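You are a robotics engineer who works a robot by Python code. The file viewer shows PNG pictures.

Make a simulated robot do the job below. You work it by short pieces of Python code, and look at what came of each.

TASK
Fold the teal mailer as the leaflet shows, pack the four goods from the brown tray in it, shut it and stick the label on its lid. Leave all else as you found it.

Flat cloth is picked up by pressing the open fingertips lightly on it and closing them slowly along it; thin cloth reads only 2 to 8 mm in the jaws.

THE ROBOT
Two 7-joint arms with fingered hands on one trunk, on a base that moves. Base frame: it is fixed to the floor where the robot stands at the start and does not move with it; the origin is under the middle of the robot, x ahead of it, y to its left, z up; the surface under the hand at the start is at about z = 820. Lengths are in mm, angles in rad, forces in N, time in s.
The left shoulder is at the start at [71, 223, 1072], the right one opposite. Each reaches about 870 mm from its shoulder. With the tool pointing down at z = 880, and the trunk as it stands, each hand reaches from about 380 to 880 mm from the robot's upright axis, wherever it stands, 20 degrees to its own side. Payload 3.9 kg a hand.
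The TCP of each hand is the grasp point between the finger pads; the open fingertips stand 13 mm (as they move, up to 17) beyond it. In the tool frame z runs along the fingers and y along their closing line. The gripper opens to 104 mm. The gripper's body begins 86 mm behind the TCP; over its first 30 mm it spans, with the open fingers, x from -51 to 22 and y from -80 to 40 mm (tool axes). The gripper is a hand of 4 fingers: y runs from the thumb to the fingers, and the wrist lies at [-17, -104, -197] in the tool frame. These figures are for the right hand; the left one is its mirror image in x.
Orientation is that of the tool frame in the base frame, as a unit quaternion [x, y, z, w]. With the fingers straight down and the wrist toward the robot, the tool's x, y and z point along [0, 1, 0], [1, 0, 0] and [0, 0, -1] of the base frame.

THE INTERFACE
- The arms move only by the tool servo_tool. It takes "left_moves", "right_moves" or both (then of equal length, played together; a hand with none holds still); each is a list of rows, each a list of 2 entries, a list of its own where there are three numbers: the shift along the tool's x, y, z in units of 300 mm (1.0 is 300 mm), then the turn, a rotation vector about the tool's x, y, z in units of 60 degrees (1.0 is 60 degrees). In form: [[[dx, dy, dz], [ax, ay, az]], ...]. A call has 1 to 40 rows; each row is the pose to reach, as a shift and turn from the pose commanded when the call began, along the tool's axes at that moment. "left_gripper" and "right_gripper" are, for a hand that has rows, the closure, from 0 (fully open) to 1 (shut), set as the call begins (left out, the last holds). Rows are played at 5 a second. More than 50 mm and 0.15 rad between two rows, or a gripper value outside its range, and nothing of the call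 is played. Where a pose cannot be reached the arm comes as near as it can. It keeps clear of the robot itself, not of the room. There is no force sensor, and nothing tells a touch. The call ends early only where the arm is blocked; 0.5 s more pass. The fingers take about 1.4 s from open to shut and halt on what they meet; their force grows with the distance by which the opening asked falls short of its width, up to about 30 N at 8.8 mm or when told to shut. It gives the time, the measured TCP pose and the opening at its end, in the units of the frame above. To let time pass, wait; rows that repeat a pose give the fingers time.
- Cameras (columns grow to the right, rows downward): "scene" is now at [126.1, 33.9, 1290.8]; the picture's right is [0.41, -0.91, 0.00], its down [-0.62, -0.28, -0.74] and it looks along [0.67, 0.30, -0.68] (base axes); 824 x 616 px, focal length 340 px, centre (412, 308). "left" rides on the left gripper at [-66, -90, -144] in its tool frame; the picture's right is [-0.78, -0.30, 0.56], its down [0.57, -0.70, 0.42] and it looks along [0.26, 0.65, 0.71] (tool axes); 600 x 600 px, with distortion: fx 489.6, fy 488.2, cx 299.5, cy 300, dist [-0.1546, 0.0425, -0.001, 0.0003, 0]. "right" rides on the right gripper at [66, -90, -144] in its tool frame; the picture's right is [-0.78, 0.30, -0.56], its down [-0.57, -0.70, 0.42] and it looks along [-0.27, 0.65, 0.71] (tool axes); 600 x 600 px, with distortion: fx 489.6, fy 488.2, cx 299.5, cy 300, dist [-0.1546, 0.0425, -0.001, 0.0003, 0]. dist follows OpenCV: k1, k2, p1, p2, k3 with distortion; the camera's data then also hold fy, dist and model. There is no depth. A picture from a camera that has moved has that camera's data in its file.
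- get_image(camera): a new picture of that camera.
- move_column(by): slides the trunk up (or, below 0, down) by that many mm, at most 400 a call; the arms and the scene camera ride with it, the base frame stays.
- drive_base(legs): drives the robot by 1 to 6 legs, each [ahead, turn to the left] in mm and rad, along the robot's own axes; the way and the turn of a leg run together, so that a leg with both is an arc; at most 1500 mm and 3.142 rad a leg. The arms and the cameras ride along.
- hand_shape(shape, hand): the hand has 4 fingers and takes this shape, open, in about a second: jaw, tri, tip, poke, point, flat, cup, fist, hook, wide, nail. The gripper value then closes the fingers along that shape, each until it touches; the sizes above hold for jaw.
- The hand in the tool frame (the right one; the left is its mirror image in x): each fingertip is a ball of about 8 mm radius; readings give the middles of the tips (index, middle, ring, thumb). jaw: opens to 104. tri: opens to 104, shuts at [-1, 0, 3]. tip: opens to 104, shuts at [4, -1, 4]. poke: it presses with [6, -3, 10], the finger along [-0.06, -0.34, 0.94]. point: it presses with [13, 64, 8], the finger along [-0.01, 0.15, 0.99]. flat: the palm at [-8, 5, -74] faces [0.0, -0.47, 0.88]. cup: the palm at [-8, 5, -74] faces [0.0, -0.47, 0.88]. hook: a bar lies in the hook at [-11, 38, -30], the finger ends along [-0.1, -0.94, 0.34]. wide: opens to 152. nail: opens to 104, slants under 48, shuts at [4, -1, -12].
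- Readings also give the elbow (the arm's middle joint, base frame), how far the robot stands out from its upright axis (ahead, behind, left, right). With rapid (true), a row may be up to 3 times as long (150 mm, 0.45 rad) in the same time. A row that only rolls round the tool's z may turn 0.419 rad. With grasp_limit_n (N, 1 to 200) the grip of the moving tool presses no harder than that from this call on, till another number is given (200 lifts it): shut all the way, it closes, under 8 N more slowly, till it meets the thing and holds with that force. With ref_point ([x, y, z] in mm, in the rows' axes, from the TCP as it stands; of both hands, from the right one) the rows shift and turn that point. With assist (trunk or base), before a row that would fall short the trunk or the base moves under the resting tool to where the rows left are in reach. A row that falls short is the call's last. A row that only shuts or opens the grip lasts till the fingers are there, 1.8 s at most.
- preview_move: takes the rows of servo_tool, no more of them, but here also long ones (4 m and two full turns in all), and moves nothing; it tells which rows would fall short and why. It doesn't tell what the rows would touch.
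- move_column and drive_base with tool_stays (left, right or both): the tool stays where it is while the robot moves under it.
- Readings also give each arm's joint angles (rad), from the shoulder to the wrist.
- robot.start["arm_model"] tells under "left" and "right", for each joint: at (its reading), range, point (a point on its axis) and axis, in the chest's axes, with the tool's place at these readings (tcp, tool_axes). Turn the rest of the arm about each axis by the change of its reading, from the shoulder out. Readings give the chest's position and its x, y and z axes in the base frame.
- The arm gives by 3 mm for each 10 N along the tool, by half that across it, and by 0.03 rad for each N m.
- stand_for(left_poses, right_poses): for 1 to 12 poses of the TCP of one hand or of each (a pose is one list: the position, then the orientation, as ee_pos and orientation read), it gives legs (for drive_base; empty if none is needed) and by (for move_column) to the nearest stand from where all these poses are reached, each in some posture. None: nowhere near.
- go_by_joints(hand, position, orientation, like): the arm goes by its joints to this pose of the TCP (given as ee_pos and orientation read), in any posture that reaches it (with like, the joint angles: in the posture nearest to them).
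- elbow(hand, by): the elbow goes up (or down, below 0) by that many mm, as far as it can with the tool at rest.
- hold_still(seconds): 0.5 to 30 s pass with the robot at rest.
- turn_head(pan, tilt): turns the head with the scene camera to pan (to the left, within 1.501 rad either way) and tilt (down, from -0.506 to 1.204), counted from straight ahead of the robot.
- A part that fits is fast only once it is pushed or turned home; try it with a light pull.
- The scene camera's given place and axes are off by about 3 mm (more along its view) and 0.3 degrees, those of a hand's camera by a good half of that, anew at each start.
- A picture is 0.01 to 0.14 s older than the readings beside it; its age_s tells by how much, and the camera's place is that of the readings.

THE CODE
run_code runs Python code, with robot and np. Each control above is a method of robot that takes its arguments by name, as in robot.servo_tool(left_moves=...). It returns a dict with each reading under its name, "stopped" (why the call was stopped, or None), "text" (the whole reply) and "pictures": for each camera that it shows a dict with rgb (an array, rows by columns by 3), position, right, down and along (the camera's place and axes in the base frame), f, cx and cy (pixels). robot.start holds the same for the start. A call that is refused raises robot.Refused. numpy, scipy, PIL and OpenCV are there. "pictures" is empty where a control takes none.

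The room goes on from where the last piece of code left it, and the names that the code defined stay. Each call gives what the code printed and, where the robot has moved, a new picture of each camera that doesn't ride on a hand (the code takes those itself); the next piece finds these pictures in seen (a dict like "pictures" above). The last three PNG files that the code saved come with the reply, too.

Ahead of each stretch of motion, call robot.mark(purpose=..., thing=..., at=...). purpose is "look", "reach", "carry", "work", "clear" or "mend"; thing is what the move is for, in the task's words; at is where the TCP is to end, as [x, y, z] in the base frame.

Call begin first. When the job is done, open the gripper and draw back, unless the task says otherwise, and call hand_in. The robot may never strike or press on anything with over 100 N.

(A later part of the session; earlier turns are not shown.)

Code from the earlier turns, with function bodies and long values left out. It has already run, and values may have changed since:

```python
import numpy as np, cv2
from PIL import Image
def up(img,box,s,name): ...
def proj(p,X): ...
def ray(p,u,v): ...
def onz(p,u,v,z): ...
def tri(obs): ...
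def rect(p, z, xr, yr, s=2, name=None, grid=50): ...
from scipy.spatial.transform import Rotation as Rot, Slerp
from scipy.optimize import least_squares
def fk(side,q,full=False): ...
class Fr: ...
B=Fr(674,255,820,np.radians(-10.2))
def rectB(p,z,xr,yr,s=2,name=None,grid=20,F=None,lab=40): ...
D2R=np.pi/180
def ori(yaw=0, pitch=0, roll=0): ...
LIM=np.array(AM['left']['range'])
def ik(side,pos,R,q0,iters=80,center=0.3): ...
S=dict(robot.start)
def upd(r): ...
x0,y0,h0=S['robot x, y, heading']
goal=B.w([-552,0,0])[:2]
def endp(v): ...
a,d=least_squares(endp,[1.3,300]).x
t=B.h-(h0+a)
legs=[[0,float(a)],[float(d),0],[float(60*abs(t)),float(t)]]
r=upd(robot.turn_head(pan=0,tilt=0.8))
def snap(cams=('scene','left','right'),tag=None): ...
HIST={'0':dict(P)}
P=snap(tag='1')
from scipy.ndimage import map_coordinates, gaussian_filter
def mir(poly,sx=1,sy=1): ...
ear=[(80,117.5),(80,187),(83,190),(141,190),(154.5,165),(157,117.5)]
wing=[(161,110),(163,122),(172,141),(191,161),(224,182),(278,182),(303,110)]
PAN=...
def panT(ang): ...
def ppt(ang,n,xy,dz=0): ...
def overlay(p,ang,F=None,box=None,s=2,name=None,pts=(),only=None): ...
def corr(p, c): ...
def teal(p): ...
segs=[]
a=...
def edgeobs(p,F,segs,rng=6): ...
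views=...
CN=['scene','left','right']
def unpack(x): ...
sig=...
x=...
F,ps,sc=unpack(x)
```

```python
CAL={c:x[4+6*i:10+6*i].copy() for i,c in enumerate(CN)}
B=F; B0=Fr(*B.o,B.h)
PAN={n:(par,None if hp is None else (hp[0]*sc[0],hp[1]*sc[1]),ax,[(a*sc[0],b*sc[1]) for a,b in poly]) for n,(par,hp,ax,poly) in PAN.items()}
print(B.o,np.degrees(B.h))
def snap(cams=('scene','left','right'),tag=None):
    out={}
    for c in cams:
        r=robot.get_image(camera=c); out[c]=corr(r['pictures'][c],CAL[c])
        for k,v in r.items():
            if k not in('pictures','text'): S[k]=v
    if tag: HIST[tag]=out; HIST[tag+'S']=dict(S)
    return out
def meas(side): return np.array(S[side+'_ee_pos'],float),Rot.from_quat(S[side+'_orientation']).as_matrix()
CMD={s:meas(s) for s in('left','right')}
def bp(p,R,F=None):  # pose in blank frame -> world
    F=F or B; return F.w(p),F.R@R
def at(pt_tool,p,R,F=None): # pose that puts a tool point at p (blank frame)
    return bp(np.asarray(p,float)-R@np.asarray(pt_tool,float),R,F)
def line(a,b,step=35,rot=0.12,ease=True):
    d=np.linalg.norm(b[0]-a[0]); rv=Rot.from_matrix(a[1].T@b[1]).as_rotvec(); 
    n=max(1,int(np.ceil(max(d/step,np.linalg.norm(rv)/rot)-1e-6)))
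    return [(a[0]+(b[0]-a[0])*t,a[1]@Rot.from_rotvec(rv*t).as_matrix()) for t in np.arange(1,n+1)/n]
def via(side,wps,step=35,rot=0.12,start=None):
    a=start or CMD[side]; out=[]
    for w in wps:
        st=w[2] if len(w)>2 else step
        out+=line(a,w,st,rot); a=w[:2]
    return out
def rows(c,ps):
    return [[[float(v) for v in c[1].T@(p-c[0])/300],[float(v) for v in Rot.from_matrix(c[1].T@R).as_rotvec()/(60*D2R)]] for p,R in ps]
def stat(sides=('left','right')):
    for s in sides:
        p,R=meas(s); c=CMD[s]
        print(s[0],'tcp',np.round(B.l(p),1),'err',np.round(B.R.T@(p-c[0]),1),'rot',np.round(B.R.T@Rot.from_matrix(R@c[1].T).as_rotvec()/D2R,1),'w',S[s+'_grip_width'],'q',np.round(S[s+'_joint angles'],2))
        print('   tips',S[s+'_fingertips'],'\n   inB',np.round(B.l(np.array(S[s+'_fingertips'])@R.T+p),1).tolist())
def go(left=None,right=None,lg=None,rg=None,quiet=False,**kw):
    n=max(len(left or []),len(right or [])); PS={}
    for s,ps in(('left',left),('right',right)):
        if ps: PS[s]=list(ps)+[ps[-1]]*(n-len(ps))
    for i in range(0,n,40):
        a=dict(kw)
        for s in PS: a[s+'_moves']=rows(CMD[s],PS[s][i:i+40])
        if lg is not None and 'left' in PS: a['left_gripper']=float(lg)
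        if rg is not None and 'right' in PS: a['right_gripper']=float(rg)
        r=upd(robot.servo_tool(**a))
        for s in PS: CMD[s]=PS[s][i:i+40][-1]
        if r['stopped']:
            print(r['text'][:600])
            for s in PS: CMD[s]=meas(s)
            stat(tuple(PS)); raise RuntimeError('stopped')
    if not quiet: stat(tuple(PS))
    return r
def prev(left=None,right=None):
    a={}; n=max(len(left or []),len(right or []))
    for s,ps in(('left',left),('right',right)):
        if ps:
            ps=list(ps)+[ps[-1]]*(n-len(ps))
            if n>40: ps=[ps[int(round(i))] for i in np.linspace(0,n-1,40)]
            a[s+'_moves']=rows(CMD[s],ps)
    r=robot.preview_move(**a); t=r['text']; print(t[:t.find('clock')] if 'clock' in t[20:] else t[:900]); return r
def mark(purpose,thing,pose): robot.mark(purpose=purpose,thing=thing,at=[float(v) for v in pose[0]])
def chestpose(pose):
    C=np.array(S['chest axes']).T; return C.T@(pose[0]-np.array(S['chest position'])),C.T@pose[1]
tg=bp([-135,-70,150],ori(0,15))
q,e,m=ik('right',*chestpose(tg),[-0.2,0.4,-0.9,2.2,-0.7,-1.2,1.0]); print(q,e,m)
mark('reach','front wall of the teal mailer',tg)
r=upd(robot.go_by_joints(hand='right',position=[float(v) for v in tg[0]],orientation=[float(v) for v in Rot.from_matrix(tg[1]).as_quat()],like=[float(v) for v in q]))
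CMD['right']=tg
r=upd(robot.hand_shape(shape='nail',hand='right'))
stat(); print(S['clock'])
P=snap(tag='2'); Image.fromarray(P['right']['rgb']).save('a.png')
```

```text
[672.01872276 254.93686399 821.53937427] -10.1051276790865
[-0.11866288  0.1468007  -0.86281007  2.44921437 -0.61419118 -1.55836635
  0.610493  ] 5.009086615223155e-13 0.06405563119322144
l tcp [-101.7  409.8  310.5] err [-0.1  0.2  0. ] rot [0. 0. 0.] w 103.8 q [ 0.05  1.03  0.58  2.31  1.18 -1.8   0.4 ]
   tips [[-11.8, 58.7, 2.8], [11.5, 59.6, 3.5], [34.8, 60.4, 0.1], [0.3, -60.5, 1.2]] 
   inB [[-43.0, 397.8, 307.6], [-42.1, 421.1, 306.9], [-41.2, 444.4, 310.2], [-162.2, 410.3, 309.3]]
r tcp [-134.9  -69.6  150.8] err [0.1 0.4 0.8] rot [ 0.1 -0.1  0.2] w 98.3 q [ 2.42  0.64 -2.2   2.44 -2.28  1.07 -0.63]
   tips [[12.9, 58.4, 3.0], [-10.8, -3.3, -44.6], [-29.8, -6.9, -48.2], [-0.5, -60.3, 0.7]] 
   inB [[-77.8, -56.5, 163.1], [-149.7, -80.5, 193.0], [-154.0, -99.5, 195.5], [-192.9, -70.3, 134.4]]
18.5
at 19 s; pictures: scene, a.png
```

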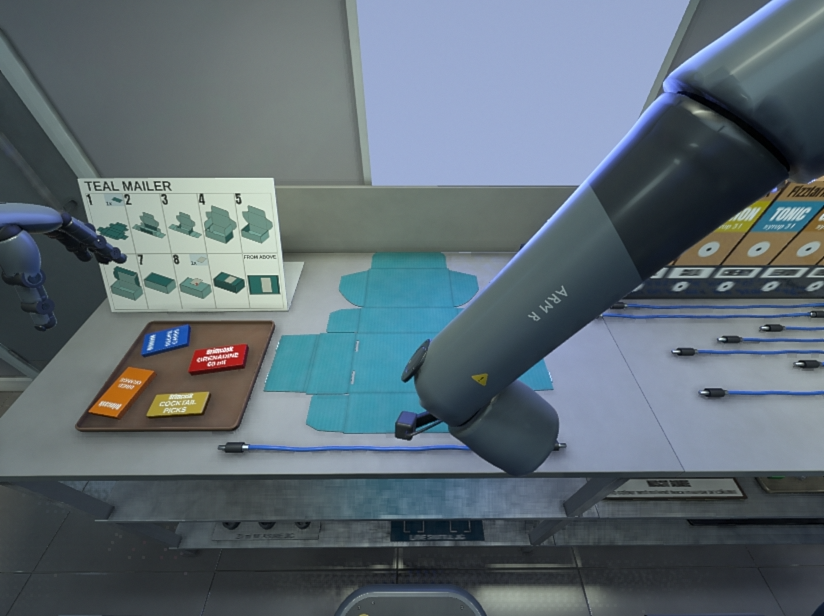

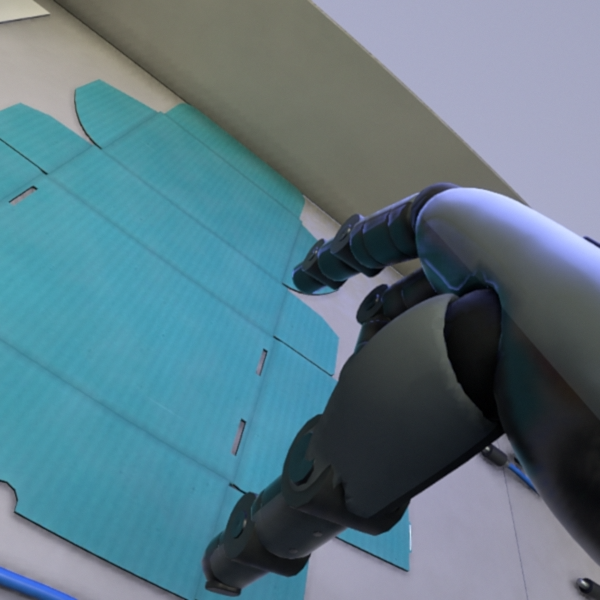

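```python
def chest2w(p): return np.array(S['chest axes']).T@p+np.array(S['chest position'])
q0=np.array(S['right_joint angles'])
for pos,yw,pt in [([0,-60,120],60,0),([0,-100,150],70,0),([0,-150,150],60,10),([-30,-200,150],45,20),([-50,-250,150],30,30),([0,-100,150],30,20),([0,-150,150],80,10)]:
    tg=bp(pos,ori(yw,pt))
    q,e,m=ik('right',*chestpose(tg),[0.6,0.8,-0.8,1.9,1.0,-1.0,-0.1])
    tr=np.array([B.l(chest2w(fk('right',q0+(q-q0)*t)[0])) for t in np.linspace(0,1,21)])
    a,b=tr[0],tr[-1]; tt=np.clip((tr-a)@(b-a)/((b-a)@(b-a)),0,1); dev=np.linalg.norm(tr-(a+tt[:,None]*(b-a)),axis=1)
    print(pos,yw,pt,np.round(q,2),round(e),round(m,2),'dev',dev.max().round(),'minz',tr[:,2].min().round(), tr[10].round())
```

```text
[0, -60, 120] 60 0 [ 0.84  0.96 -0.9   2.01  1.22 -1.02  0.06] 0 0.5 dev 379.0 minz 108.0 [-250.  231.  351.]
[0, -100, 150] 70 0 [ 0.87  1.06 -0.81  1.98  1.52 -1.08 -0.26] 0 0.53 dev 390.0 minz 111.0 [-212.  228.  390.]
[0, -150, 150] 60 10 [ 0.53  1.15 -0.52  2.08  1.47 -0.94 -0.25] 0 0.43 dev 393.0 minz 109.0 [-225.  209.  412.]
[-30, -200, 150] 45 20 [ 0.05  1.3  -0.25  2.29  1.27 -0.62 -0.03] 0 0.22 dev 378.0 minz 106.0 [-265.  170.  404.]
[-50, -250, 150] 30 30 [-0.4   1.42 -0.12  2.31  0.32 -0.17  0.85] 0 0.2 dev 309.0 minz 104.0 [-276.  133.  308.]
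[0, -100, 150] 30 20 [ 0.35  0.96 -0.65  2.27  0.43 -0.9   0.67] 0 0.24 dev 389.0 minz 101.0 [-331.  204.  346.]
[0, -150, 150] 80 10 [ 0.65  1.07 -0.53  1.88  1.79 -1.15 -0.72] 0 0.63 dev 415.0 minz 111.0 [-164.  223.  444.]
at 19 s; pictures: none, as the robot has not moved
```

```python
from scipy.optimize import minimize
tgR=bp([0,-90,130],ori(65,0))
qg,e,m=ik('right',*chestpose(tgR),[0.6,0.8,-0.8,1.9,1.0,-1.0,-0.1])
HP=np.array([[0,0,0],[13,60,10],[0,-65,10],[80,-100,-150],[-50,30,-90]],float)
def seg(qa,qb,n=9):
    tr=[];zs=[]
    for t in np.linspace(0,1,n):
        p,R=fk('right',qa+(qb-qa)*t); h=np.array([B.l(chest2w(p+R@v)) for v in HP]); tr.append(h[0]); zs.append(h[:,2].min())
    tr=np.array(tr); a,b=tr[0],tr[-1]; tt=np.clip((tr-a)@(b-a)/((b-a)@(b-a)+1e-6),0,1); dev=np.linalg.norm(tr-(a+tt[:,None]*(b-a)),axis=1)
    return tr,dev.max(),min(zs),min(a[2],b[2])-tr[:,2].min()
def cost(qm):
    c=0
    for qa,qb in((q0,qm),(qm,qg)):
        tr,dev,zmin,sink=seg(qa,qb)
        c+=np.linalg.norm(np.diff(tr,axis=0),axis=1).sum()+5*max(0,dev-130)+10*max(0,90-zmin)+10*max(0,sink-25)+30*np.abs(qb-qa).max()
    c+=3000*np.maximum(0,0.2-np.minimum(qm-LIM[:,0],LIM[:,1]-qm)).sum()
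    return c
best=None
for k in range(3):
    st=(q0+qg)/2; st[5]=[0,0.3,-0.3][k]; st[0]-=0.3*k
    o=minimize(cost,st,method='Powell',options=dict(maxfev=500))
    print(o.fun,np.round(o.x,2))
    if best is None or o.fun<best.fun: best=o
qm=best.x
for qa,qb in((q0,qm),(qm,qg)):
    tr,dev,zmin,sink=seg(qa,qb); print(tr.round().tolist(),dev,zmin,sink)
print(np.round(qg,2))
```

```text
604.7144869818624 [ 1.92  1.51 -2.28  2.13 -0.19  0.4   1.6 ]
596.9407203638674 [ 1.92  1.72 -2.34  2.21 -0.41  0.37  1.76]
737.7862046958812 [ 1.79  1.46 -2.18  2.08 -1.   -0.19  1.67]
[[-135.0, -69.0, 150.0], [-153.0, -80.0, 138.0], [-167.0, -83.0, 133.0], [-174.0, -83.0, 135.0], [-173.0, -84.0, 141.0], [-166.0, -89.0, 149.0], [-153.0, -98.0, 160.0], [-131.0, -115.0, 173.0], [-102.0, -146.0, 187.0]] 43.49164936299656 90.00000000013836 16.850702470760666
[[-102.0, -146.0, 187.0], [-45.0, -127.0, 208.0], [4.0, -113.0, 222.0], [42.0, -105.0, 227.0], [66.0, -103.0, 219.0], [74.0, -102.0, 199.0], [65.0, -101.0, 173.0], [39.0, -97.0, 148.0], [-0.0, -90.0, 130.0]] 111.53834479902577 119.97803833622527 0.0
[ 0.83  1.03 -0.84  2.    1.38 -1.03 -0.13]
at 19 s; pictures: none, as the robot has not moved
```

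```python
def gbj(side,pose,q):
    U,_,Vt=np.linalg.svd(pose[1]); pose=(pose[0],U@Vt)
    r=upd(robot.go_by_joints(hand=side,position=[float(v) for v in pose[0]],orientation=[float(v) for v in Rot.from_matrix(pose[1]).as_quat()],like=[float(v) for v in q]))
    CMD[side]=pose; return r
p,R=fk('right',qm); pm=(chest2w(p),np.array(S['chest axes']).T@R)
mark('reach','floor of the teal mailer',tgR)
gbj('right',pm,qm); stat(('right',))
if np.abs(np.array(S['right_joint angles'])-qm).max()<0.6:
    gbj('right',tgR,qg); stat(('right',))
print(S['clock'])
```

```text
r tcp [-101.7 -145.   187. ] err [ 0.1  0.5 -0.3] rot [0.2 0.1 0.1] w 98.2 q [ 1.87  1.72 -2.29  2.21 -0.42  0.38  1.78]
   tips [[12.9, 58.4, 3.0], [-10.6, -4.6, -46.1], [-29.5, -7.5, -54.6], [-0.5, -60.3, 0.7]] 
   inB [[-88.2, -87.8, 198.2], [-98.2, -163.9, 230.4], [-83.1, -176.6, 237.6], [-127.0, -197.7, 171.9]]
r tcp [  0.  -90.7 129.7] err [ 0.  -0.7 -0.3] rot [-0.4 -0.2 -0.1] w 98.2 q [ 0.82  1.03 -0.84  2.    1.37 -1.04 -0.13]
   tips [[12.9, 58.4, 3.0], [-10.6, -4.6, -46.1], [-29.5, -7.5, -54.6], [-0.5, -60.3, 0.7]] 
   inB [[13.1, -32.4, 126.3], [7.5, -99.1, 175.8], [23.4, -109.7, 184.5], [-25.1, -145.6, 129.2]]
24.5
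at 25 s; pictures: scene
```

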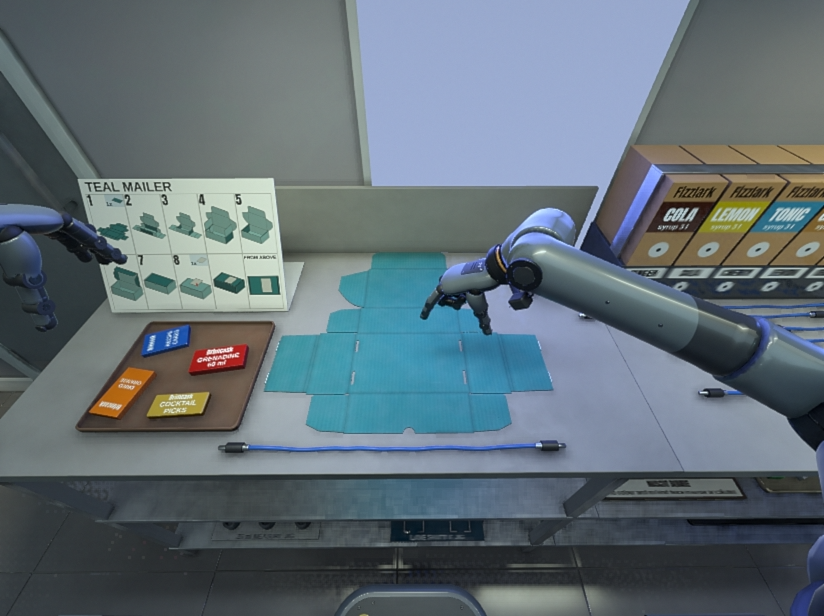

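```python
tL=bp([-140,85,55],ori(0,10)); tR=bp([5,-55,20],ori(70,0))
mark('reach','front wall of the teal mailer',tL)
r=upd(robot.hand_shape(shape='nail',hand='left'))
pl=via('left',[tL],step=40); pr=[CMD['right']]
n=len(pl); pr=line(CMD['right'],tR,step=np.linalg.norm(tR[0]-CMD['right'][0])/n+.01)
prev(pl,pr)
go(pl,pr,lg=0.6)
P=snap(tag='3')
up(P['left']['rgb'],(150,200,600,600),2,'a.png'); up(P['scene']['rgb'],(240,230,580,480),4,'b.png')
```

```text
left hand would fall short: row 3, 4, 5, 6, 7, 8, 9, 10, 11 (row 3: joint 4, 6 at its end (1 is at the shoulder); short by 23.0 mm and 0.017 rad; another posture of the arm reaches the last pose; with assist the robot looks for a place from which the rows are in reach)
left fingertips at the last pose, as now bent (base frame): [[601.0, 341.0, 883.0], [538.0, 376.0, 919.0], [537.0, 395.0, 925.0], [489.0, 373.0, 864.0]]
right fingertips at the last pose, as now bent (base frame): [[686.0, 256.0, 839.0], [675.0, 191.0, 888.0], [690.0, 179.0, 896.0], [637.0, 148.0, 841.0]]
l tcp [-112.6  342.   255.7] err [ 27.4 257.  200.7] rot [ 0.   8.2 -0.3] w 41.1 q [ 0.17  0.56  0.36  2.51  0.7  -2.01  0.31]
   tips [[-10.7, 28.3, -12.1], [11.7, -4.1, -45.4], [30.4, -7.0, -54.3], [-1.6, -28.5, -13.2]] 
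   inB [[-84.7, 331.2, 268.6], [-118.0, 353.7, 300.9], [-121.1, 372.5, 309.7], [-141.5, 340.6, 268.0]]
r tcp [  1.4 -81.5 100.3] err [ -3.6 -26.5  80.3] rot [-0.  -0.2 -3.6] w 98.2 q [ 0.8   0.98 -0.88  1.96  1.33 -1.   -0.17]
   tips [[12.9, 58.4, 3.0], [-10.6, -4.6, -46.1], [-29.5, -7.5, -54.6], [-0.5, -60.3, 0.7]] 
   inB [[13.0, -22.8, 97.3], [9.1, -89.9, 146.4], [25.2, -100.1, 155.0], [-22.3, -136.9, 99.5]]
at 27 s; pictures: scene, a.png, b.png
```

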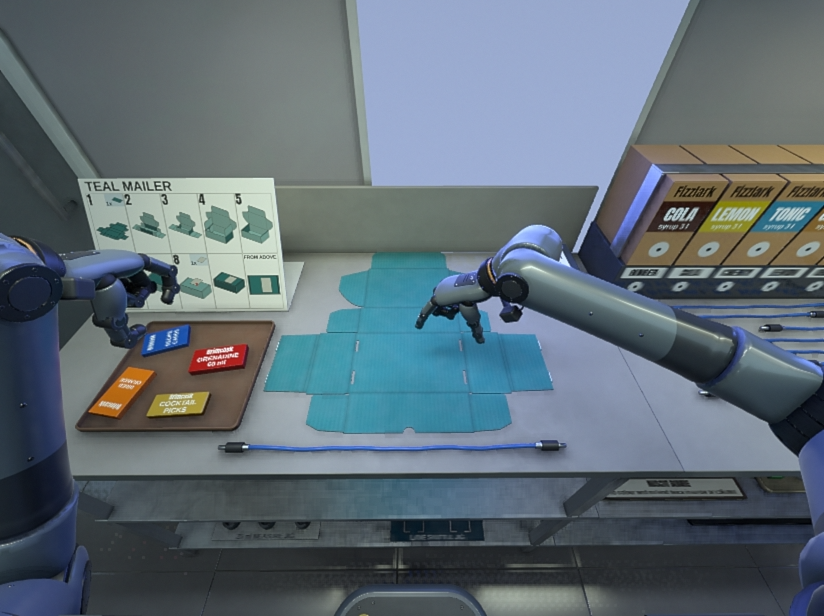

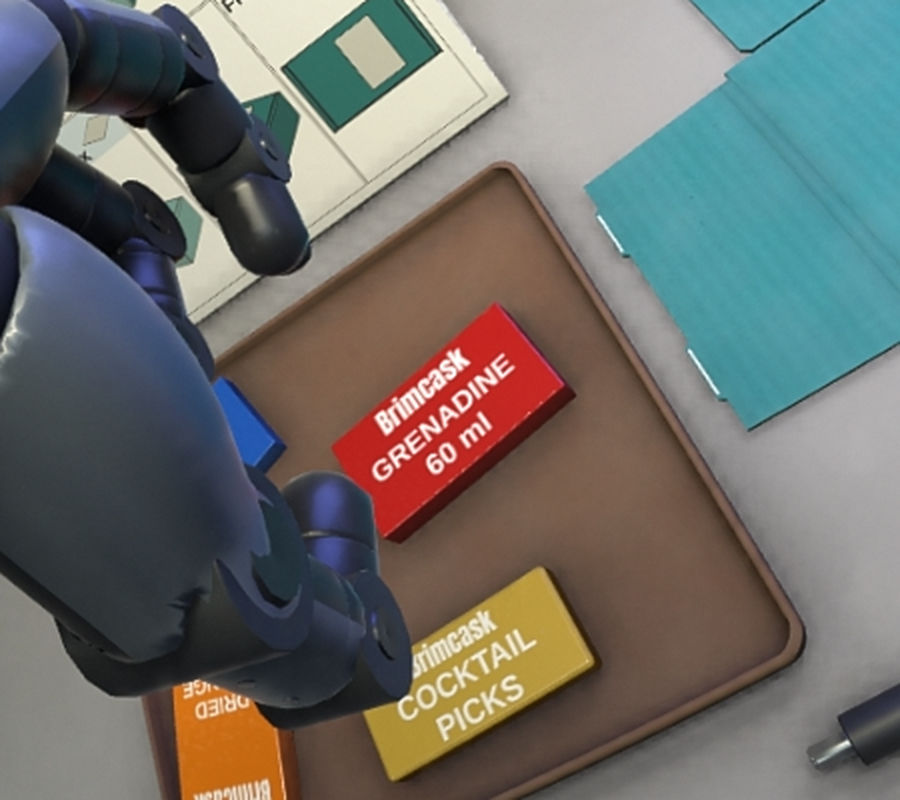

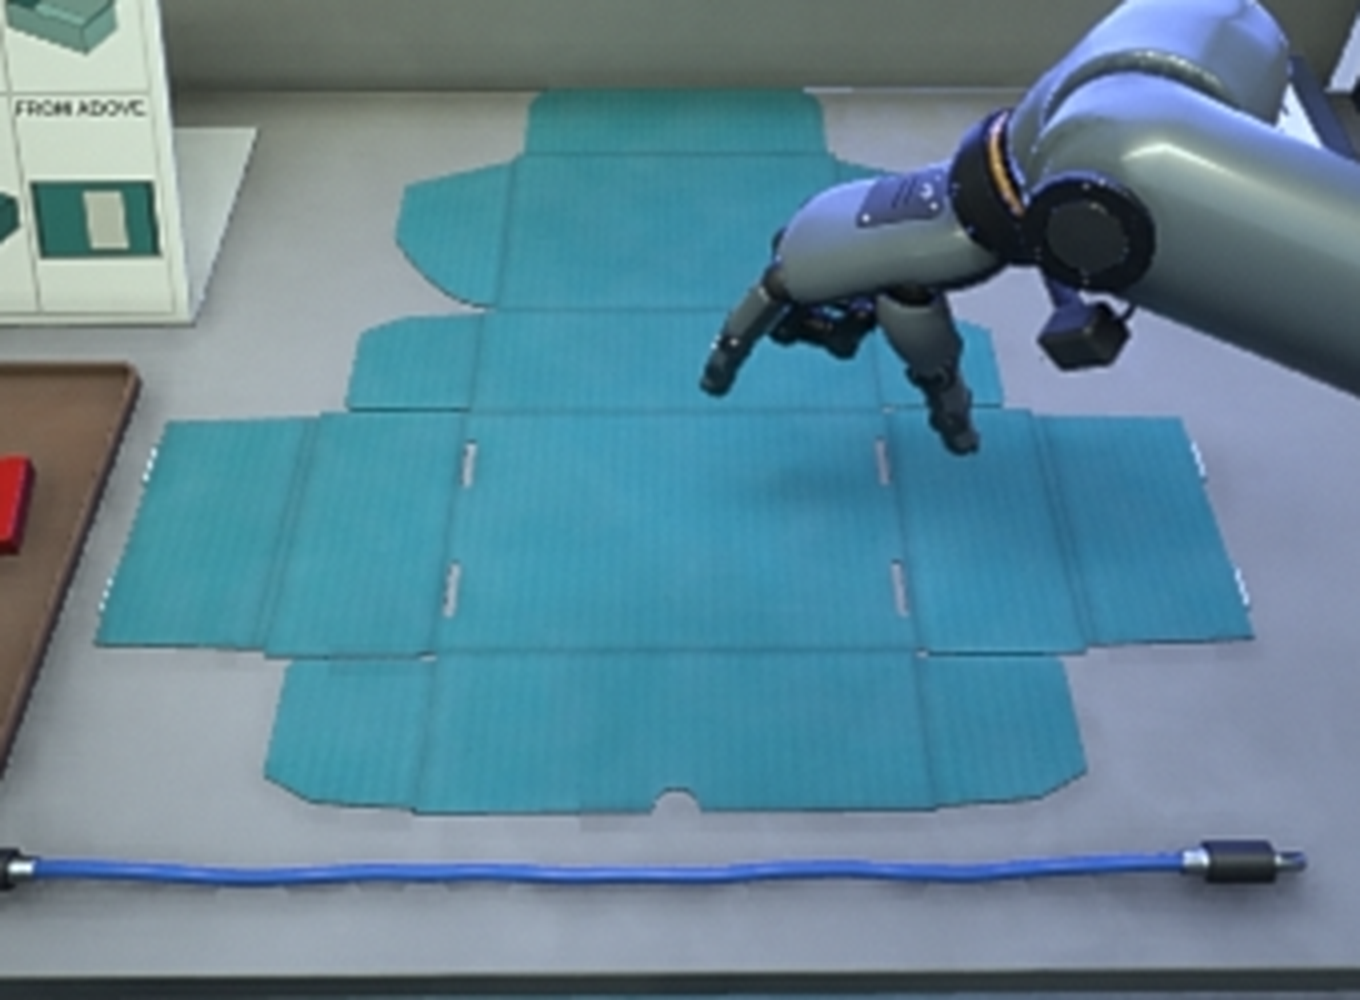

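```python
CMD={s:meas(s) for s in('left','right')}
def prev(left=None,right=None,show=True):
    a={}; n=max(len(left or []),len(right or []))
    for s,ps in(('left',left),('right',right)):
        if ps:
            ps=list(ps)+[ps[-1]]*(n-len(ps))
            if n>40: ps=[ps[int(round(i))] for i in np.linspace(0,n-1,40)]
            a[s+'_moves']=rows(CMD[s],ps)
    t=robot.preview_move(**a)['text']
    t='\n'.join(l for l in t.split('\n') if 'fingertips at the last' not in l)
    ok='fall short' not in t or 'no row' in t.lower()
    if show or not ok: print(t[:900])
    return ok
_go=go
def go(left=None,right=None,lg=None,rg=None,quiet=False,check=True,**kw):
    if check and not prev(left,right,show=False): raise RuntimeError('preview falls short; nothing moved')
    r=_go(left,right,lg,rg,quiet,**kw)
    for s,ps in(('left',left),('right',right)):
        if ps and np.linalg.norm(meas(s)[0]-CMD[s][0])>10: print('FAR OFF',s,r['text'][:400]); raise RuntimeError('far off')
    return r
def spline(side,wps,step=35,rot=0.11,n=None,start=None):
    # smooth path through waypoints, eased at both ends
    from scipy.interpolate import PchipInterpolator, CubicSpline
    W=[start or CMD[side]]+list(wps)
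    seg=[max(np.linalg.norm(b[0]-a[0])/step,np.linalg.norm(Rot.from_matrix(a[1].T@b[1]).as_rotvec())/rot,1e-3) for a,b in zip(W[:-1],W[1:])]
    s=np.r_[0,np.cumsum(seg)]
    pos=PchipInterpolator(s,np.array([B.l(w[0]) for w in W])); sl=Slerp(s,Rot.from_matrix(np.array([w[1] for w in W])))
    m=n or max(1,int(np.ceil(s[-1]*1.05)))
    while True:
        t=np.arange(1,m+1)/m; t=0.75*t+0.25*(0.5-0.5*np.cos(np.pi*t)); t=np.clip(t*s[-1],0,s[-1])
        out=[(B.w(pos(v)),sl(v).as_matrix()) for v in t]
        A=[W[0]]+out
        if all(np.linalg.norm(b[0]-a[0])<48 and np.linalg.norm(Rot.from_matrix(a[1].T@b[1]).as_rotvec())<0.145 for a,b in zip(A[:-1],A[1:])): return out
        m+=1
def both(lw,rw,**k):
    a=spline('left',lw,**k); b=spline('right',rw,**k); n=max(len(a),len(b))
    return spline('left',lw,n=n,**k),spline('right',rw,n=n,**k)
pl,pr=both([bp([-70,270,170],ori(-10,10)),bp([-110,130,80],ori(-5,10)),tL],[tR])
prev(pl,pr)
p,R=meas('left'); print(np.round(proj(P['left'],np.array(S['left_fingertips'])@R.T+p)))
S0=robot.start; p0,R0r=np.array(S0['right_ee_pos']),Rot.from_quat(S0['right_orientation']).as_matrix()
pc=corr(HIST['0']['right'],CAL['right']); tip=np.array(S0['right_fingertips'][3])
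print(np.round(proj(pc,tip@R0r.T+p0)))
for uv in [(207,585),(240,592),(223,588)]:
    d=R0r.T@ray(pc,*uv); o=R0r.T@(pc['position']-p0)
    print([np.round(o+d*(xx-o[0])/d[0]-tip,1) for xx in(-6.5,-0.5,5.5)])
```

```text
every row is in reach
[[288. 318.]
 [198. 392.]
 [136. 422.]
 [315. 463.]]
[234. 564.]
[array([-6. , -4.9, 27.3]), array([ 0. , -6.8, 13.2]), array([ 6. , -8.8, -0.8])]
[array([-6. , -6.3,  1.8]), array([  0. ,  -8.1, -10.1]), array([  6. , -10. , -22.1])]
[array([-6. , -5.5, 14.2]), array([ 0. , -7.4,  1.2]), array([  6. ,  -9.3, -11.7])]
at 27 s; pictures: scene
```

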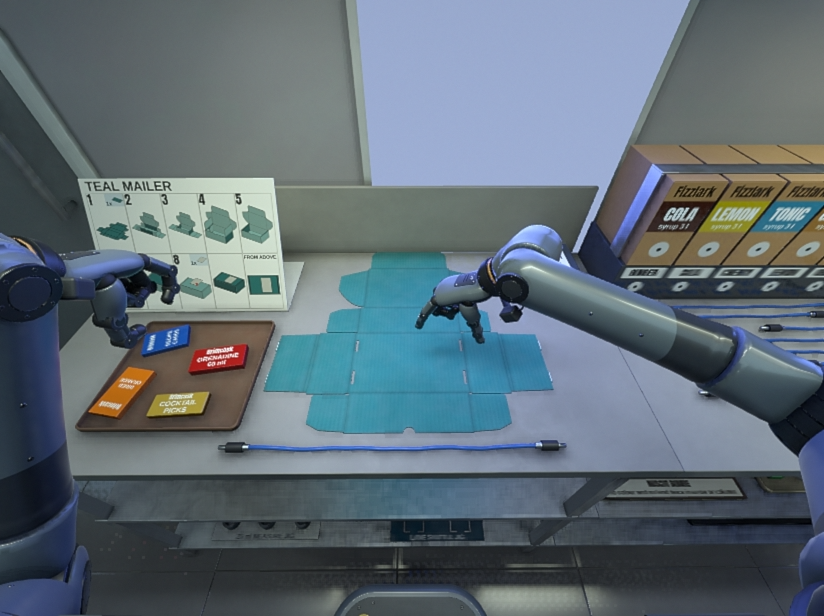

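```python
mark('reach','front wall of the teal mailer',tL)
go(pl,pr)
P=snap(tag='4')
Image.fromarray(np.hstack([P['left']['rgb'],P['right']['rgb']])).save('a.png'); up(P['scene']['rgb'],(240,230,580,480),4,'b.png')
```

```text
l tcp [-138.8   81.4   53.5] err [ 1.2 -3.6 -1.5] rot [-0.1 -0.4  0.1] w 41.7 q [-0.3   0.25 -0.78  2.33 -0.56 -1.3   0.7 ]
   tips [[-10.7, 28.3, -12.1], [11.7, -4.1, -45.4], [30.4, -7.0, -54.3], [-1.2, -29.2, -12.8]] 
   inB [[-113.2, 70.7, 70.5], [-151.1, 93.1, 97.4], [-155.6, 111.8, 105.6], [-169.9, 80.1, 60.8]]
r tcp [  5.3 -54.   19.1] err [ 0.3  1.  -0.9] rot [-0.1  0.2 -0.2] w 98.2 q [ 0.77  0.82 -0.99  1.79  1.26 -0.92 -0.28]
   tips [[12.9, 58.4, 3.0], [-10.6, -4.6, -46.1], [-29.5, -7.5, -54.6], [-0.5, -60.3, 0.7]] 
   inB [[13.4, 5.2, 15.9], [13.9, -61.9, 65.1], [30.7, -71.2, 73.6], [-15.0, -110.8, 18.5]]
at 30 s; pictures: scene, a.png, b.png
```

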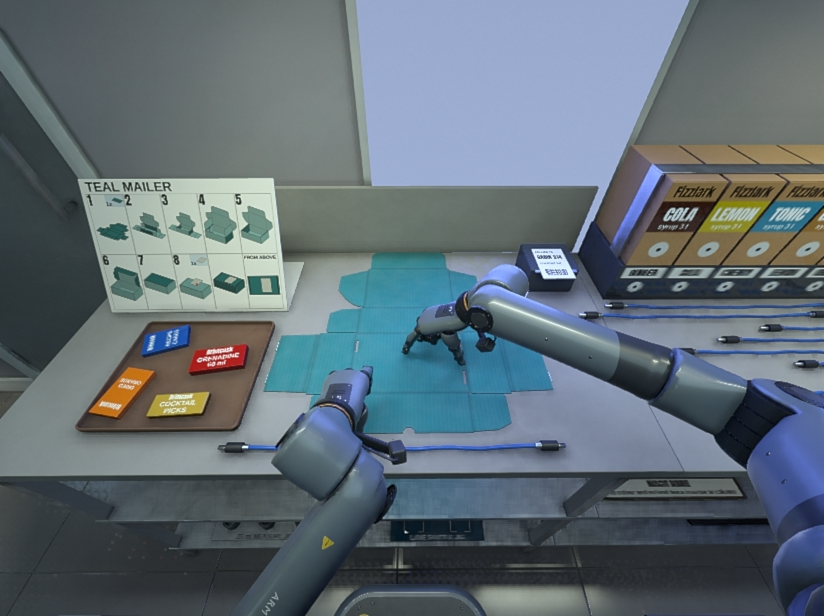

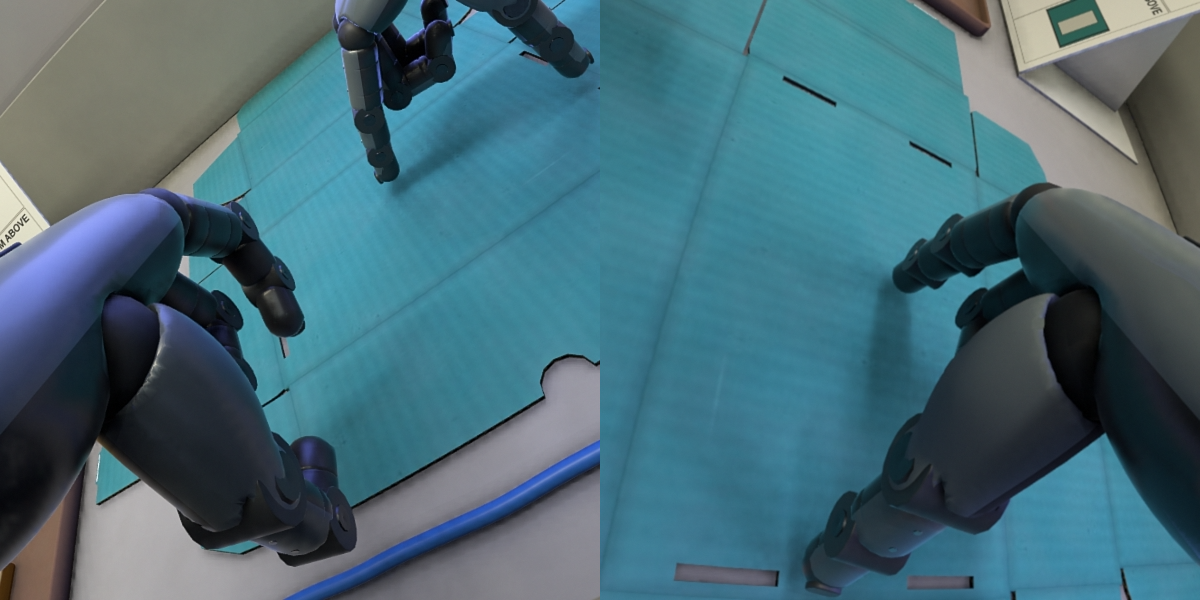

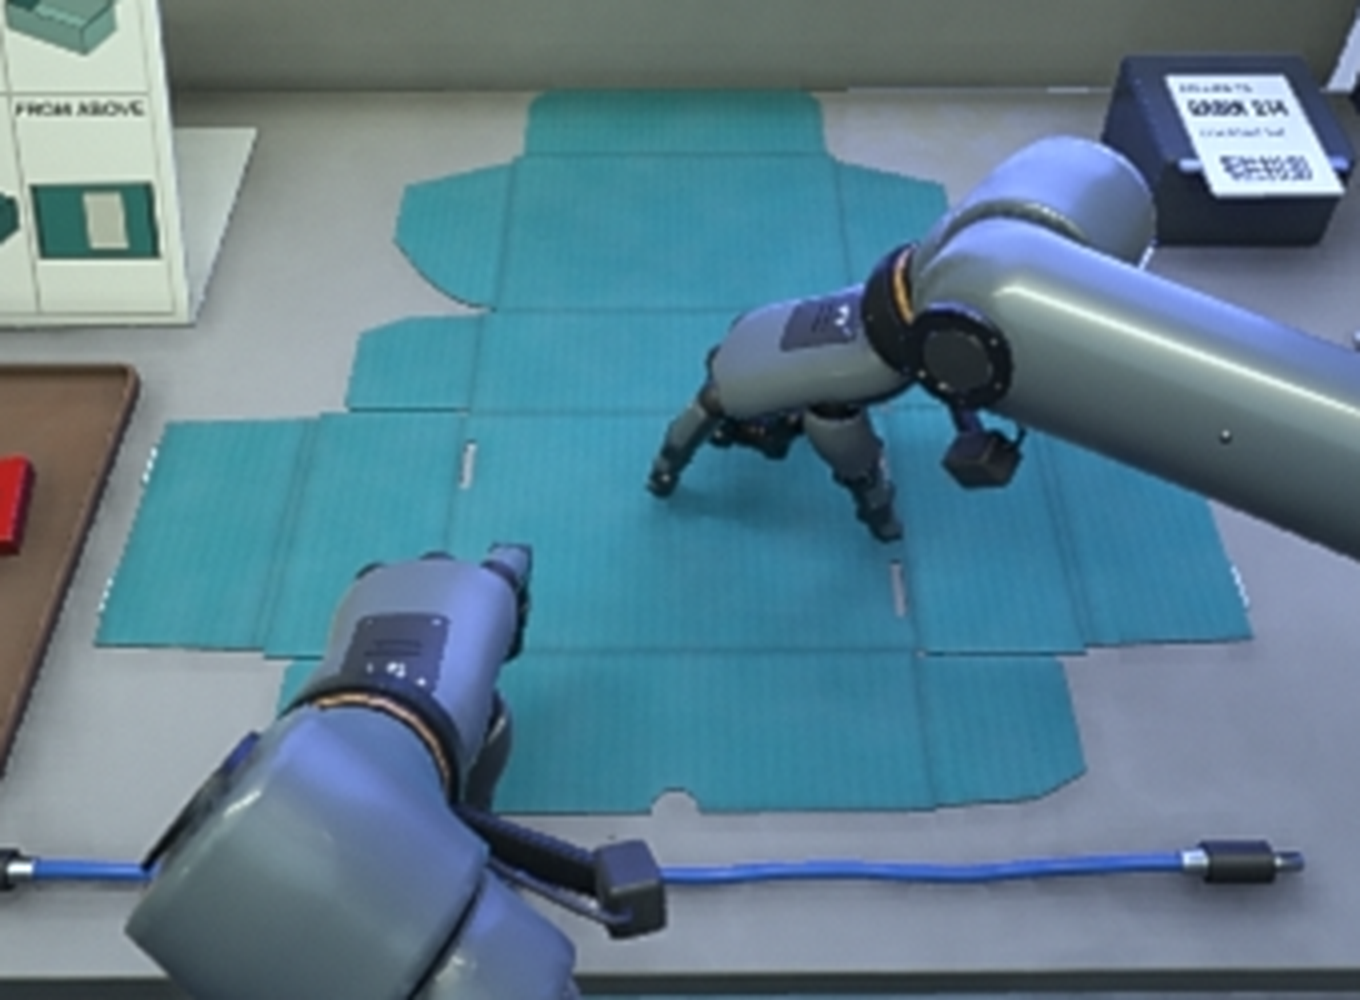

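```python
CMD={s:meas(s) for s in('left','right')}
def tipsW(side,St=None):
    St=St or S; p=np.array(St[side+'_ee_pos']); R=Rot.from_quat(St[side+'_orientation']).as_matrix(); return np.array(St[side+'_fingertips'])@R.T+p
def zoom(p,box,s,pts=(),gain=1.0):
    im=np.array(Image.fromarray(p['rgb']).crop(box).resize((int((box[2]-box[0])*s),int((box[3]-box[1])*s)),Image.BICUBIC))
    if gain!=1: im=(255*(im/255.)**(1/gain)).astype(np.uint8)
    for X in pts:
        u,v=(proj(p,X)+0.5-np.array(box[:2]))*s-0.5
        if abs(u)<5000: cv2.drawMarker(im,(int(round(u)),int(round(v))),(255,255,0),0,9,1)
    return im
def save(name,*ims):
    h=max(i.shape[0] for i in ims); Image.fromarray(np.hstack([np.pad(i,((0,h-i.shape[0]),(0,4),(0,0))) for i in ims])).save(name)
T=list(tipsW('right'))+list(tipsW('left'))
save('a.png',zoom(P['left'],(530,25,600,95),8,T,1.6),zoom(P['left'],(350,125,420,195),8,T,1.6))
save('b.png',zoom(P['left'],(240,420,390,580),4,T,1.6),zoom(P['right'],(190,520,270,600),8,T,1.6))
```

```text
at 30 s; pictures: a.png, b.png
```

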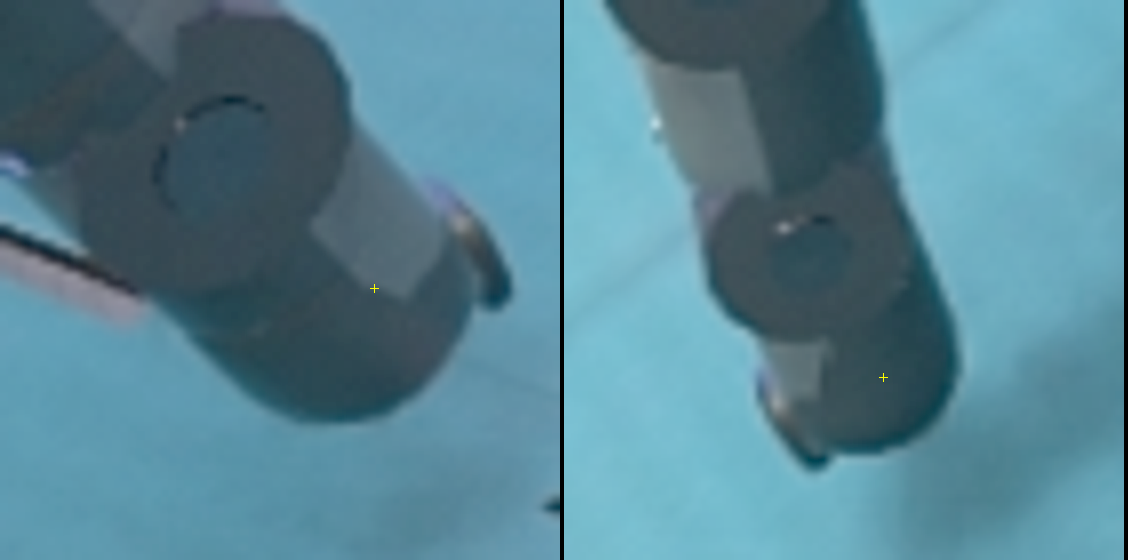

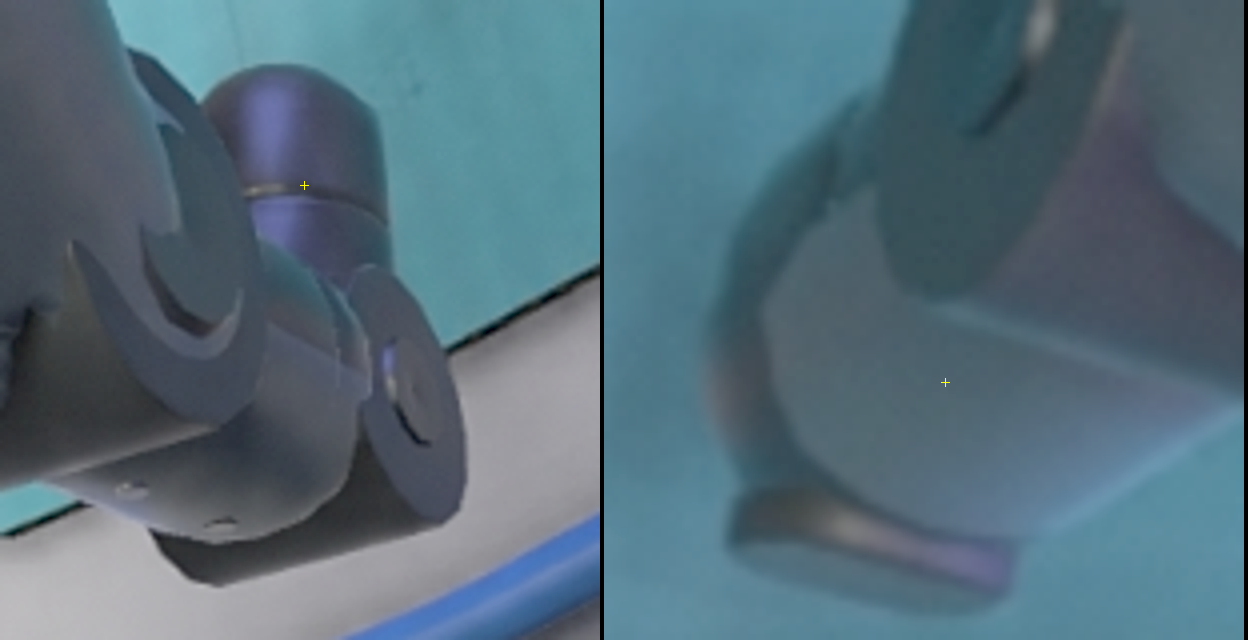

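```python
p,R=meas('left'); pc=P['left']
def toolpt(side,pc,uv,xx,St=None):
    St=St or S; p=np.array(St[side+'_ee_pos']); R=Rot.from_quat(St[side+'_orientation']).as_matrix()
    d=R.T@ray(pc,*uv); o=R.T@(pc['position']-p); return o+d*(xx-o[0])/d[0]
print('IP',toolpt('left',pc,(342,518),-12),'MP',toolpt('left',pc,(288,490),-14), 'idx DIP',toolpt('left',pc,(286,274),-20),'PIP',toolpt('left',pc,(244,222),-21))
print('open IP',toolpt('right',P['right'],(240,522),10.5),'MP',toolpt('right',P['right'],(300,455),12.5))
THL=np.array([-1.4,-28.9,-13.0])
a1=at(THL,[-168,80,22],ori(0,6)); a2=at(THL,[-168,80,7.5],ori(0,6))
hR=bp([5,-55,8.5],ori(70,0))
pl=via('left',[a1,(*a2,5)],step=20); pr=line(CMD['right'],hR,step=3)
mark('reach','front wall of the teal mailer',a2)
go(pl,pr)
P=snap(tag='5')
save('a.png',zoom(P['left'],(200,250,550,600),2.5,[],1.3))
```

```text
IP [-12.         -52.94463138 -30.36705301] MP [-14.         -49.73220339 -54.99531789] idx DIP [-20.         38.0088169 -21.1297302] PIP [-21.          50.21461672 -42.69000729]
open IP [ 10.5        -52.07928084 -17.40585978] MP [ 12.5        -37.12363413 -41.78408518]
l tcp [-1.381e+02  8.350e+01 -1.000e-01] err [-0.2  2.1  2.3] rot [-0.2  0.4 -0.1] w 41.6 q [-0.31  0.24 -0.75  2.21 -0.49 -1.24  0.71]
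   tips [[-10.7, 28.3, -12.1], [11.7, -4.1, -45.4], [30.4, -7.0, -54.3], [-1.2, -29.2, -12.8]] 
   inB [[-111.2, 72.9, 14.7], [-146.6, 95.4, 44.6], [-150.4, 114.2, 53.1], [-168.4, 82.4, 9.7]]
r tcp [  3.3 -54.6  10. ] err [-1.7  0.4  1.5] rot [0.1 0.1 0.2] w 98.2 q [ 0.76  0.82 -0.99  1.78  1.26 -0.9  -0.3 ]
   tips [[12.9, 58.4, 3.0], [-10.6, -4.6, -46.1], [-29.5, -7.5, -54.6], [-0.5, -60.3, 0.7]] 
   inB [[11.0, 4.7, 7.1], [11.8, -62.6, 56.0], [28.6, -71.8, 64.5], [-16.6, -111.5, 9.2]]
at 32 s; pictures: scene, a.png
```

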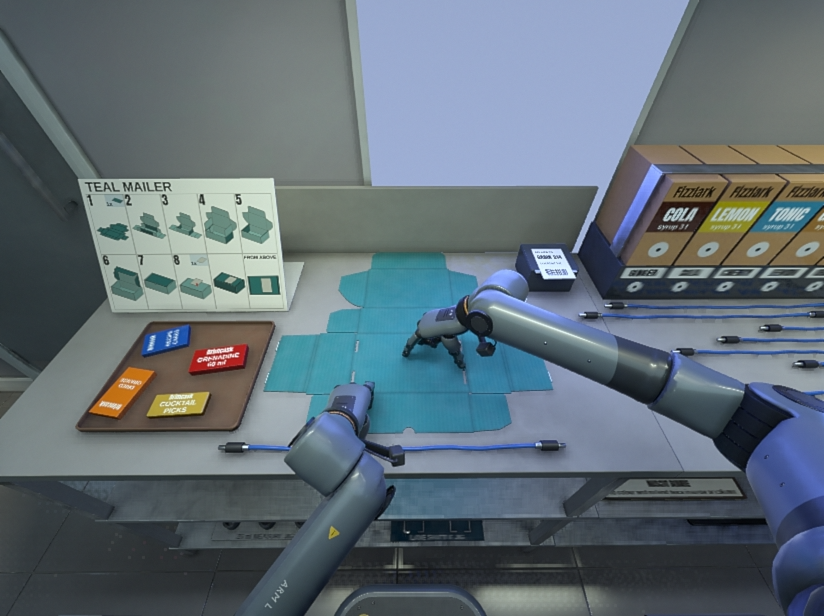

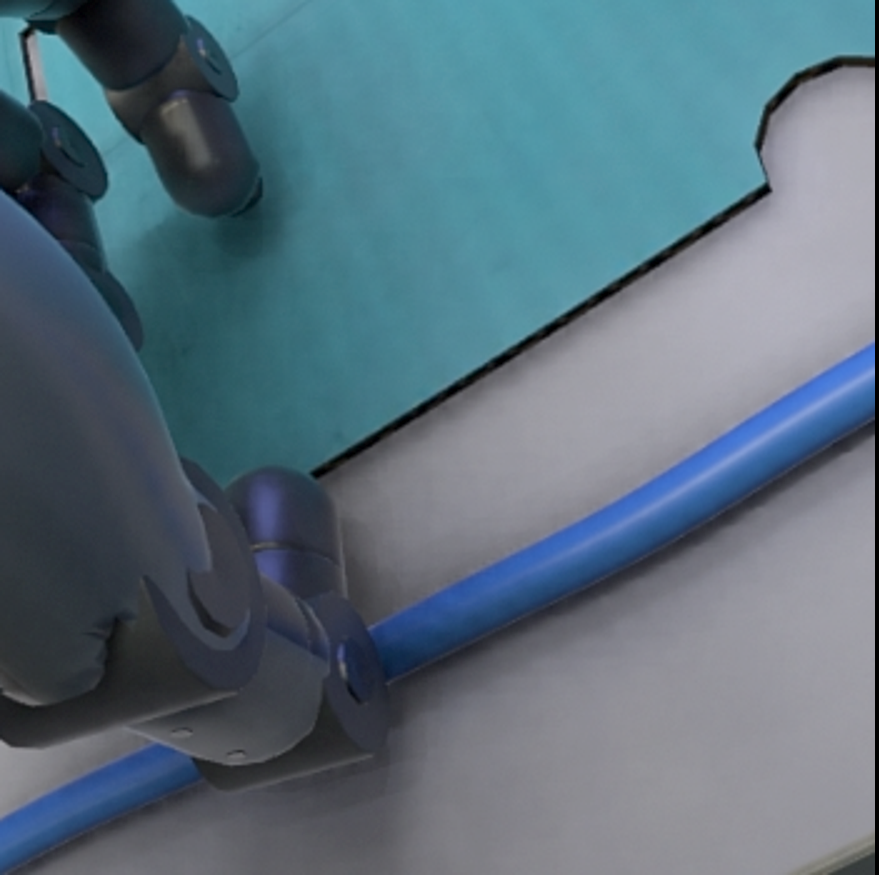

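```python
a3=at(THL,[-158,80,8.0],ori(0,6))
mark('work','front wall of the teal mailer',a3)
go(line(CMD['left'],a3,step=2.5))
P=snap(tag='6')
i1=zoom(P['left'],(250,330,550,560),3,[],1.3)
a4=at(THL,[-155,80,20],ori(0,6))
go(line(CMD['left'],a4,step=3))
P=snap(tag='7')
save('a.png',i1); save('b.png',zoom(P['left'],(250,330,550,560),3,[],1.3))
```

```text
l tcp [-128.3   82.6    0.2] err [-0.4  1.2  2.1] rot [-0.2  0.5  0. ] w 41.9 q [-0.28  0.23 -0.73  2.19 -0.47 -1.25  0.7 ]
   tips [[-10.7, 28.3, -12.1], [11.7, -4.1, -45.4], [30.4, -7.0, -54.3], [-0.5, -30.0, -12.8]] 
   inB [[-101.3, 72.0, 15.0], [-136.8, 94.5, 44.9], [-140.5, 113.2, 53.4], [-159.4, 82.1, 10.0]]
l tcp [-125.2   83.9    9.8] err [-0.3  2.5 -0.3] rot [-0.1  0.4 -0.1] w 41.0 q [-0.26  0.22 -0.73  2.2  -0.46 -1.28  0.69]
   tips [[-10.7, 28.3, -12.1], [11.7, -4.1, -45.4], [30.4, -7.0, -54.3], [-0.7, -29.8, -13.5]] 
   inB [[-98.2, 73.2, 24.6], [-133.7, 95.7, 54.5], [-137.4, 114.4, 63.1], [-156.2, 83.2, 20.3]]
at 36 s; pictures: scene, a.png, b.png
```

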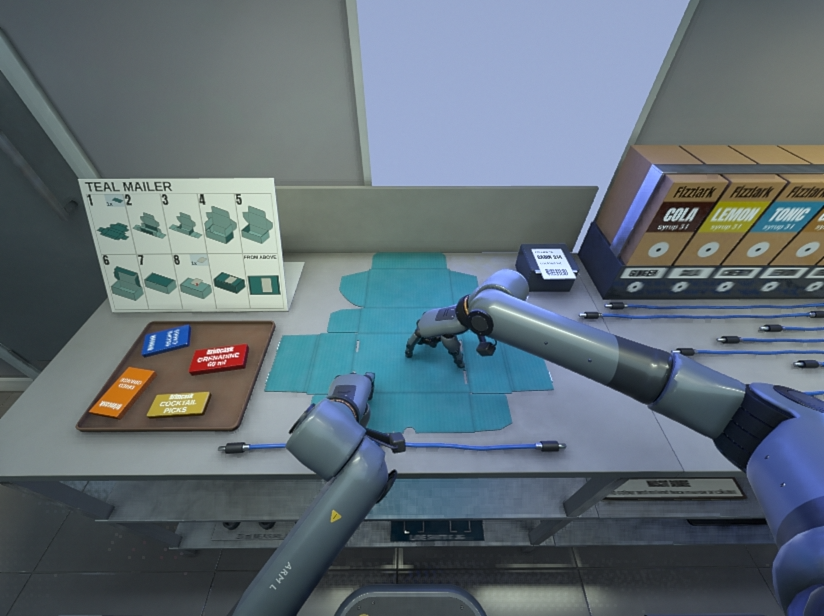

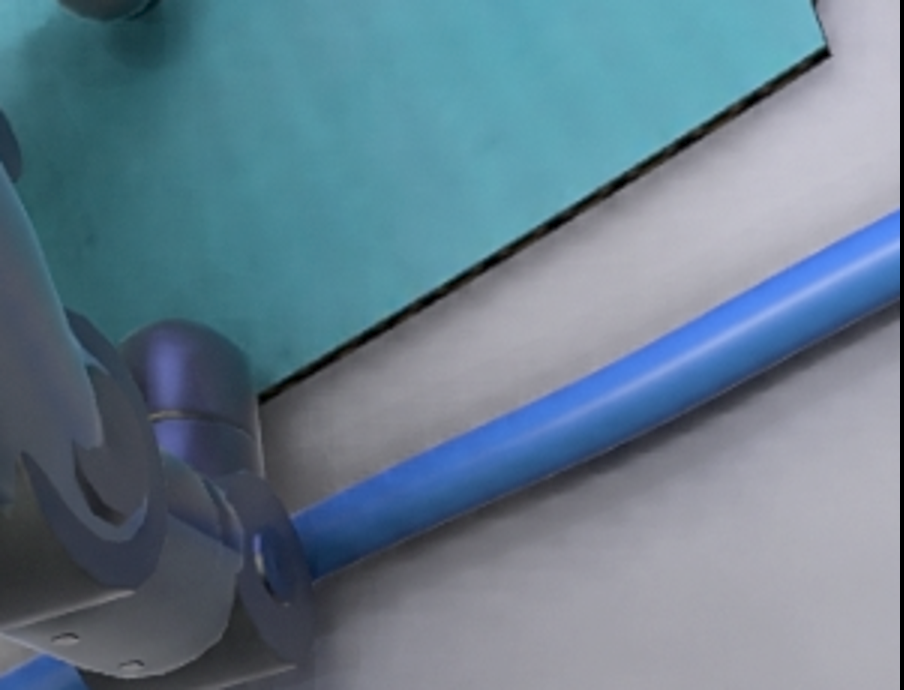

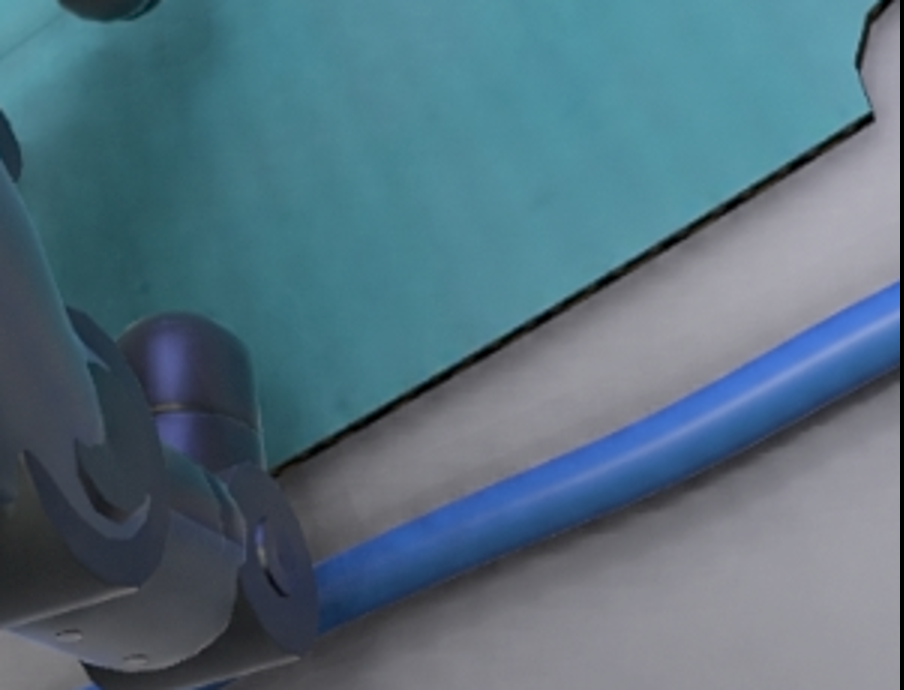

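```python
def fitflat(ps,F0,segs_=None,it=3):
    sg=[(a*sc,b*sc) for a,b in (segs_ or segs)]; v=np.zeros(3)
    mk=lambda v:Fr(F0.o[0]+v[0],F0.o[1]+v[1],F0.o[2],F0.h+v[2]/200)
    for k in range(it):
        obs=[edgeobs(p,mk(v),sg,(7 if 'dist' not in p else 14) if k==0 else 5) for p in ps]
        A=[(np.array([o[1] for o in ob]),np.array([o[2] for o in ob]),np.array([o[3] for o in ob])) for ob in obs]
        f=lambda v:np.concatenate([v/30]+[((proj(p,mk(v).w(X))-uv)*n).sum(1) for p,(X,uv,n) in zip(ps,A) if len(X)])
        v=least_squares(f,v,loss='soft_l1').x
    Fn=mk(v); print([len(o) for o in obs],'shift',np.round(F0.l(Fn.o),1),'deg',round((Fn.h-F0.h)/D2R,2),'rms',np.std(f(v)).round(2)); return Fn
for t in '4567':
    print(t); fitflat([HIST[t]['scene']],B); Fn=fitflat([HIST[t]['left']],B)
save('a.png',*[overlay(HIST[t]['left'],{},B,(300,300,600,520),1.6) for t in '567'])
```

```text
4
[174] shift [ 0.2 -0.2  0. ] deg 0.08 rms 0.23
[51] shift [2.  1.5 0. ] deg -0.43 rms 0.52
5
[182] shift [ 0.  -0.2  0. ] deg 0.06 rms 0.23
[47] shift [1.7 1.  0. ] deg -0.09 rms 0.52
6
[175] shift [ 0.1 -0.9  0. ] deg 0.04 rms 0.24
[50] shift [1.5 1.  0. ] deg -0.17 rms 0.94
7
[167] shift [ 0.1 -1.2  0. ] deg 0.07 rms 0.23
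[48] shift [ 0.1 -0.8  0. ] deg -0.24 rms 0.44
at 36 s; pictures: a.png
```

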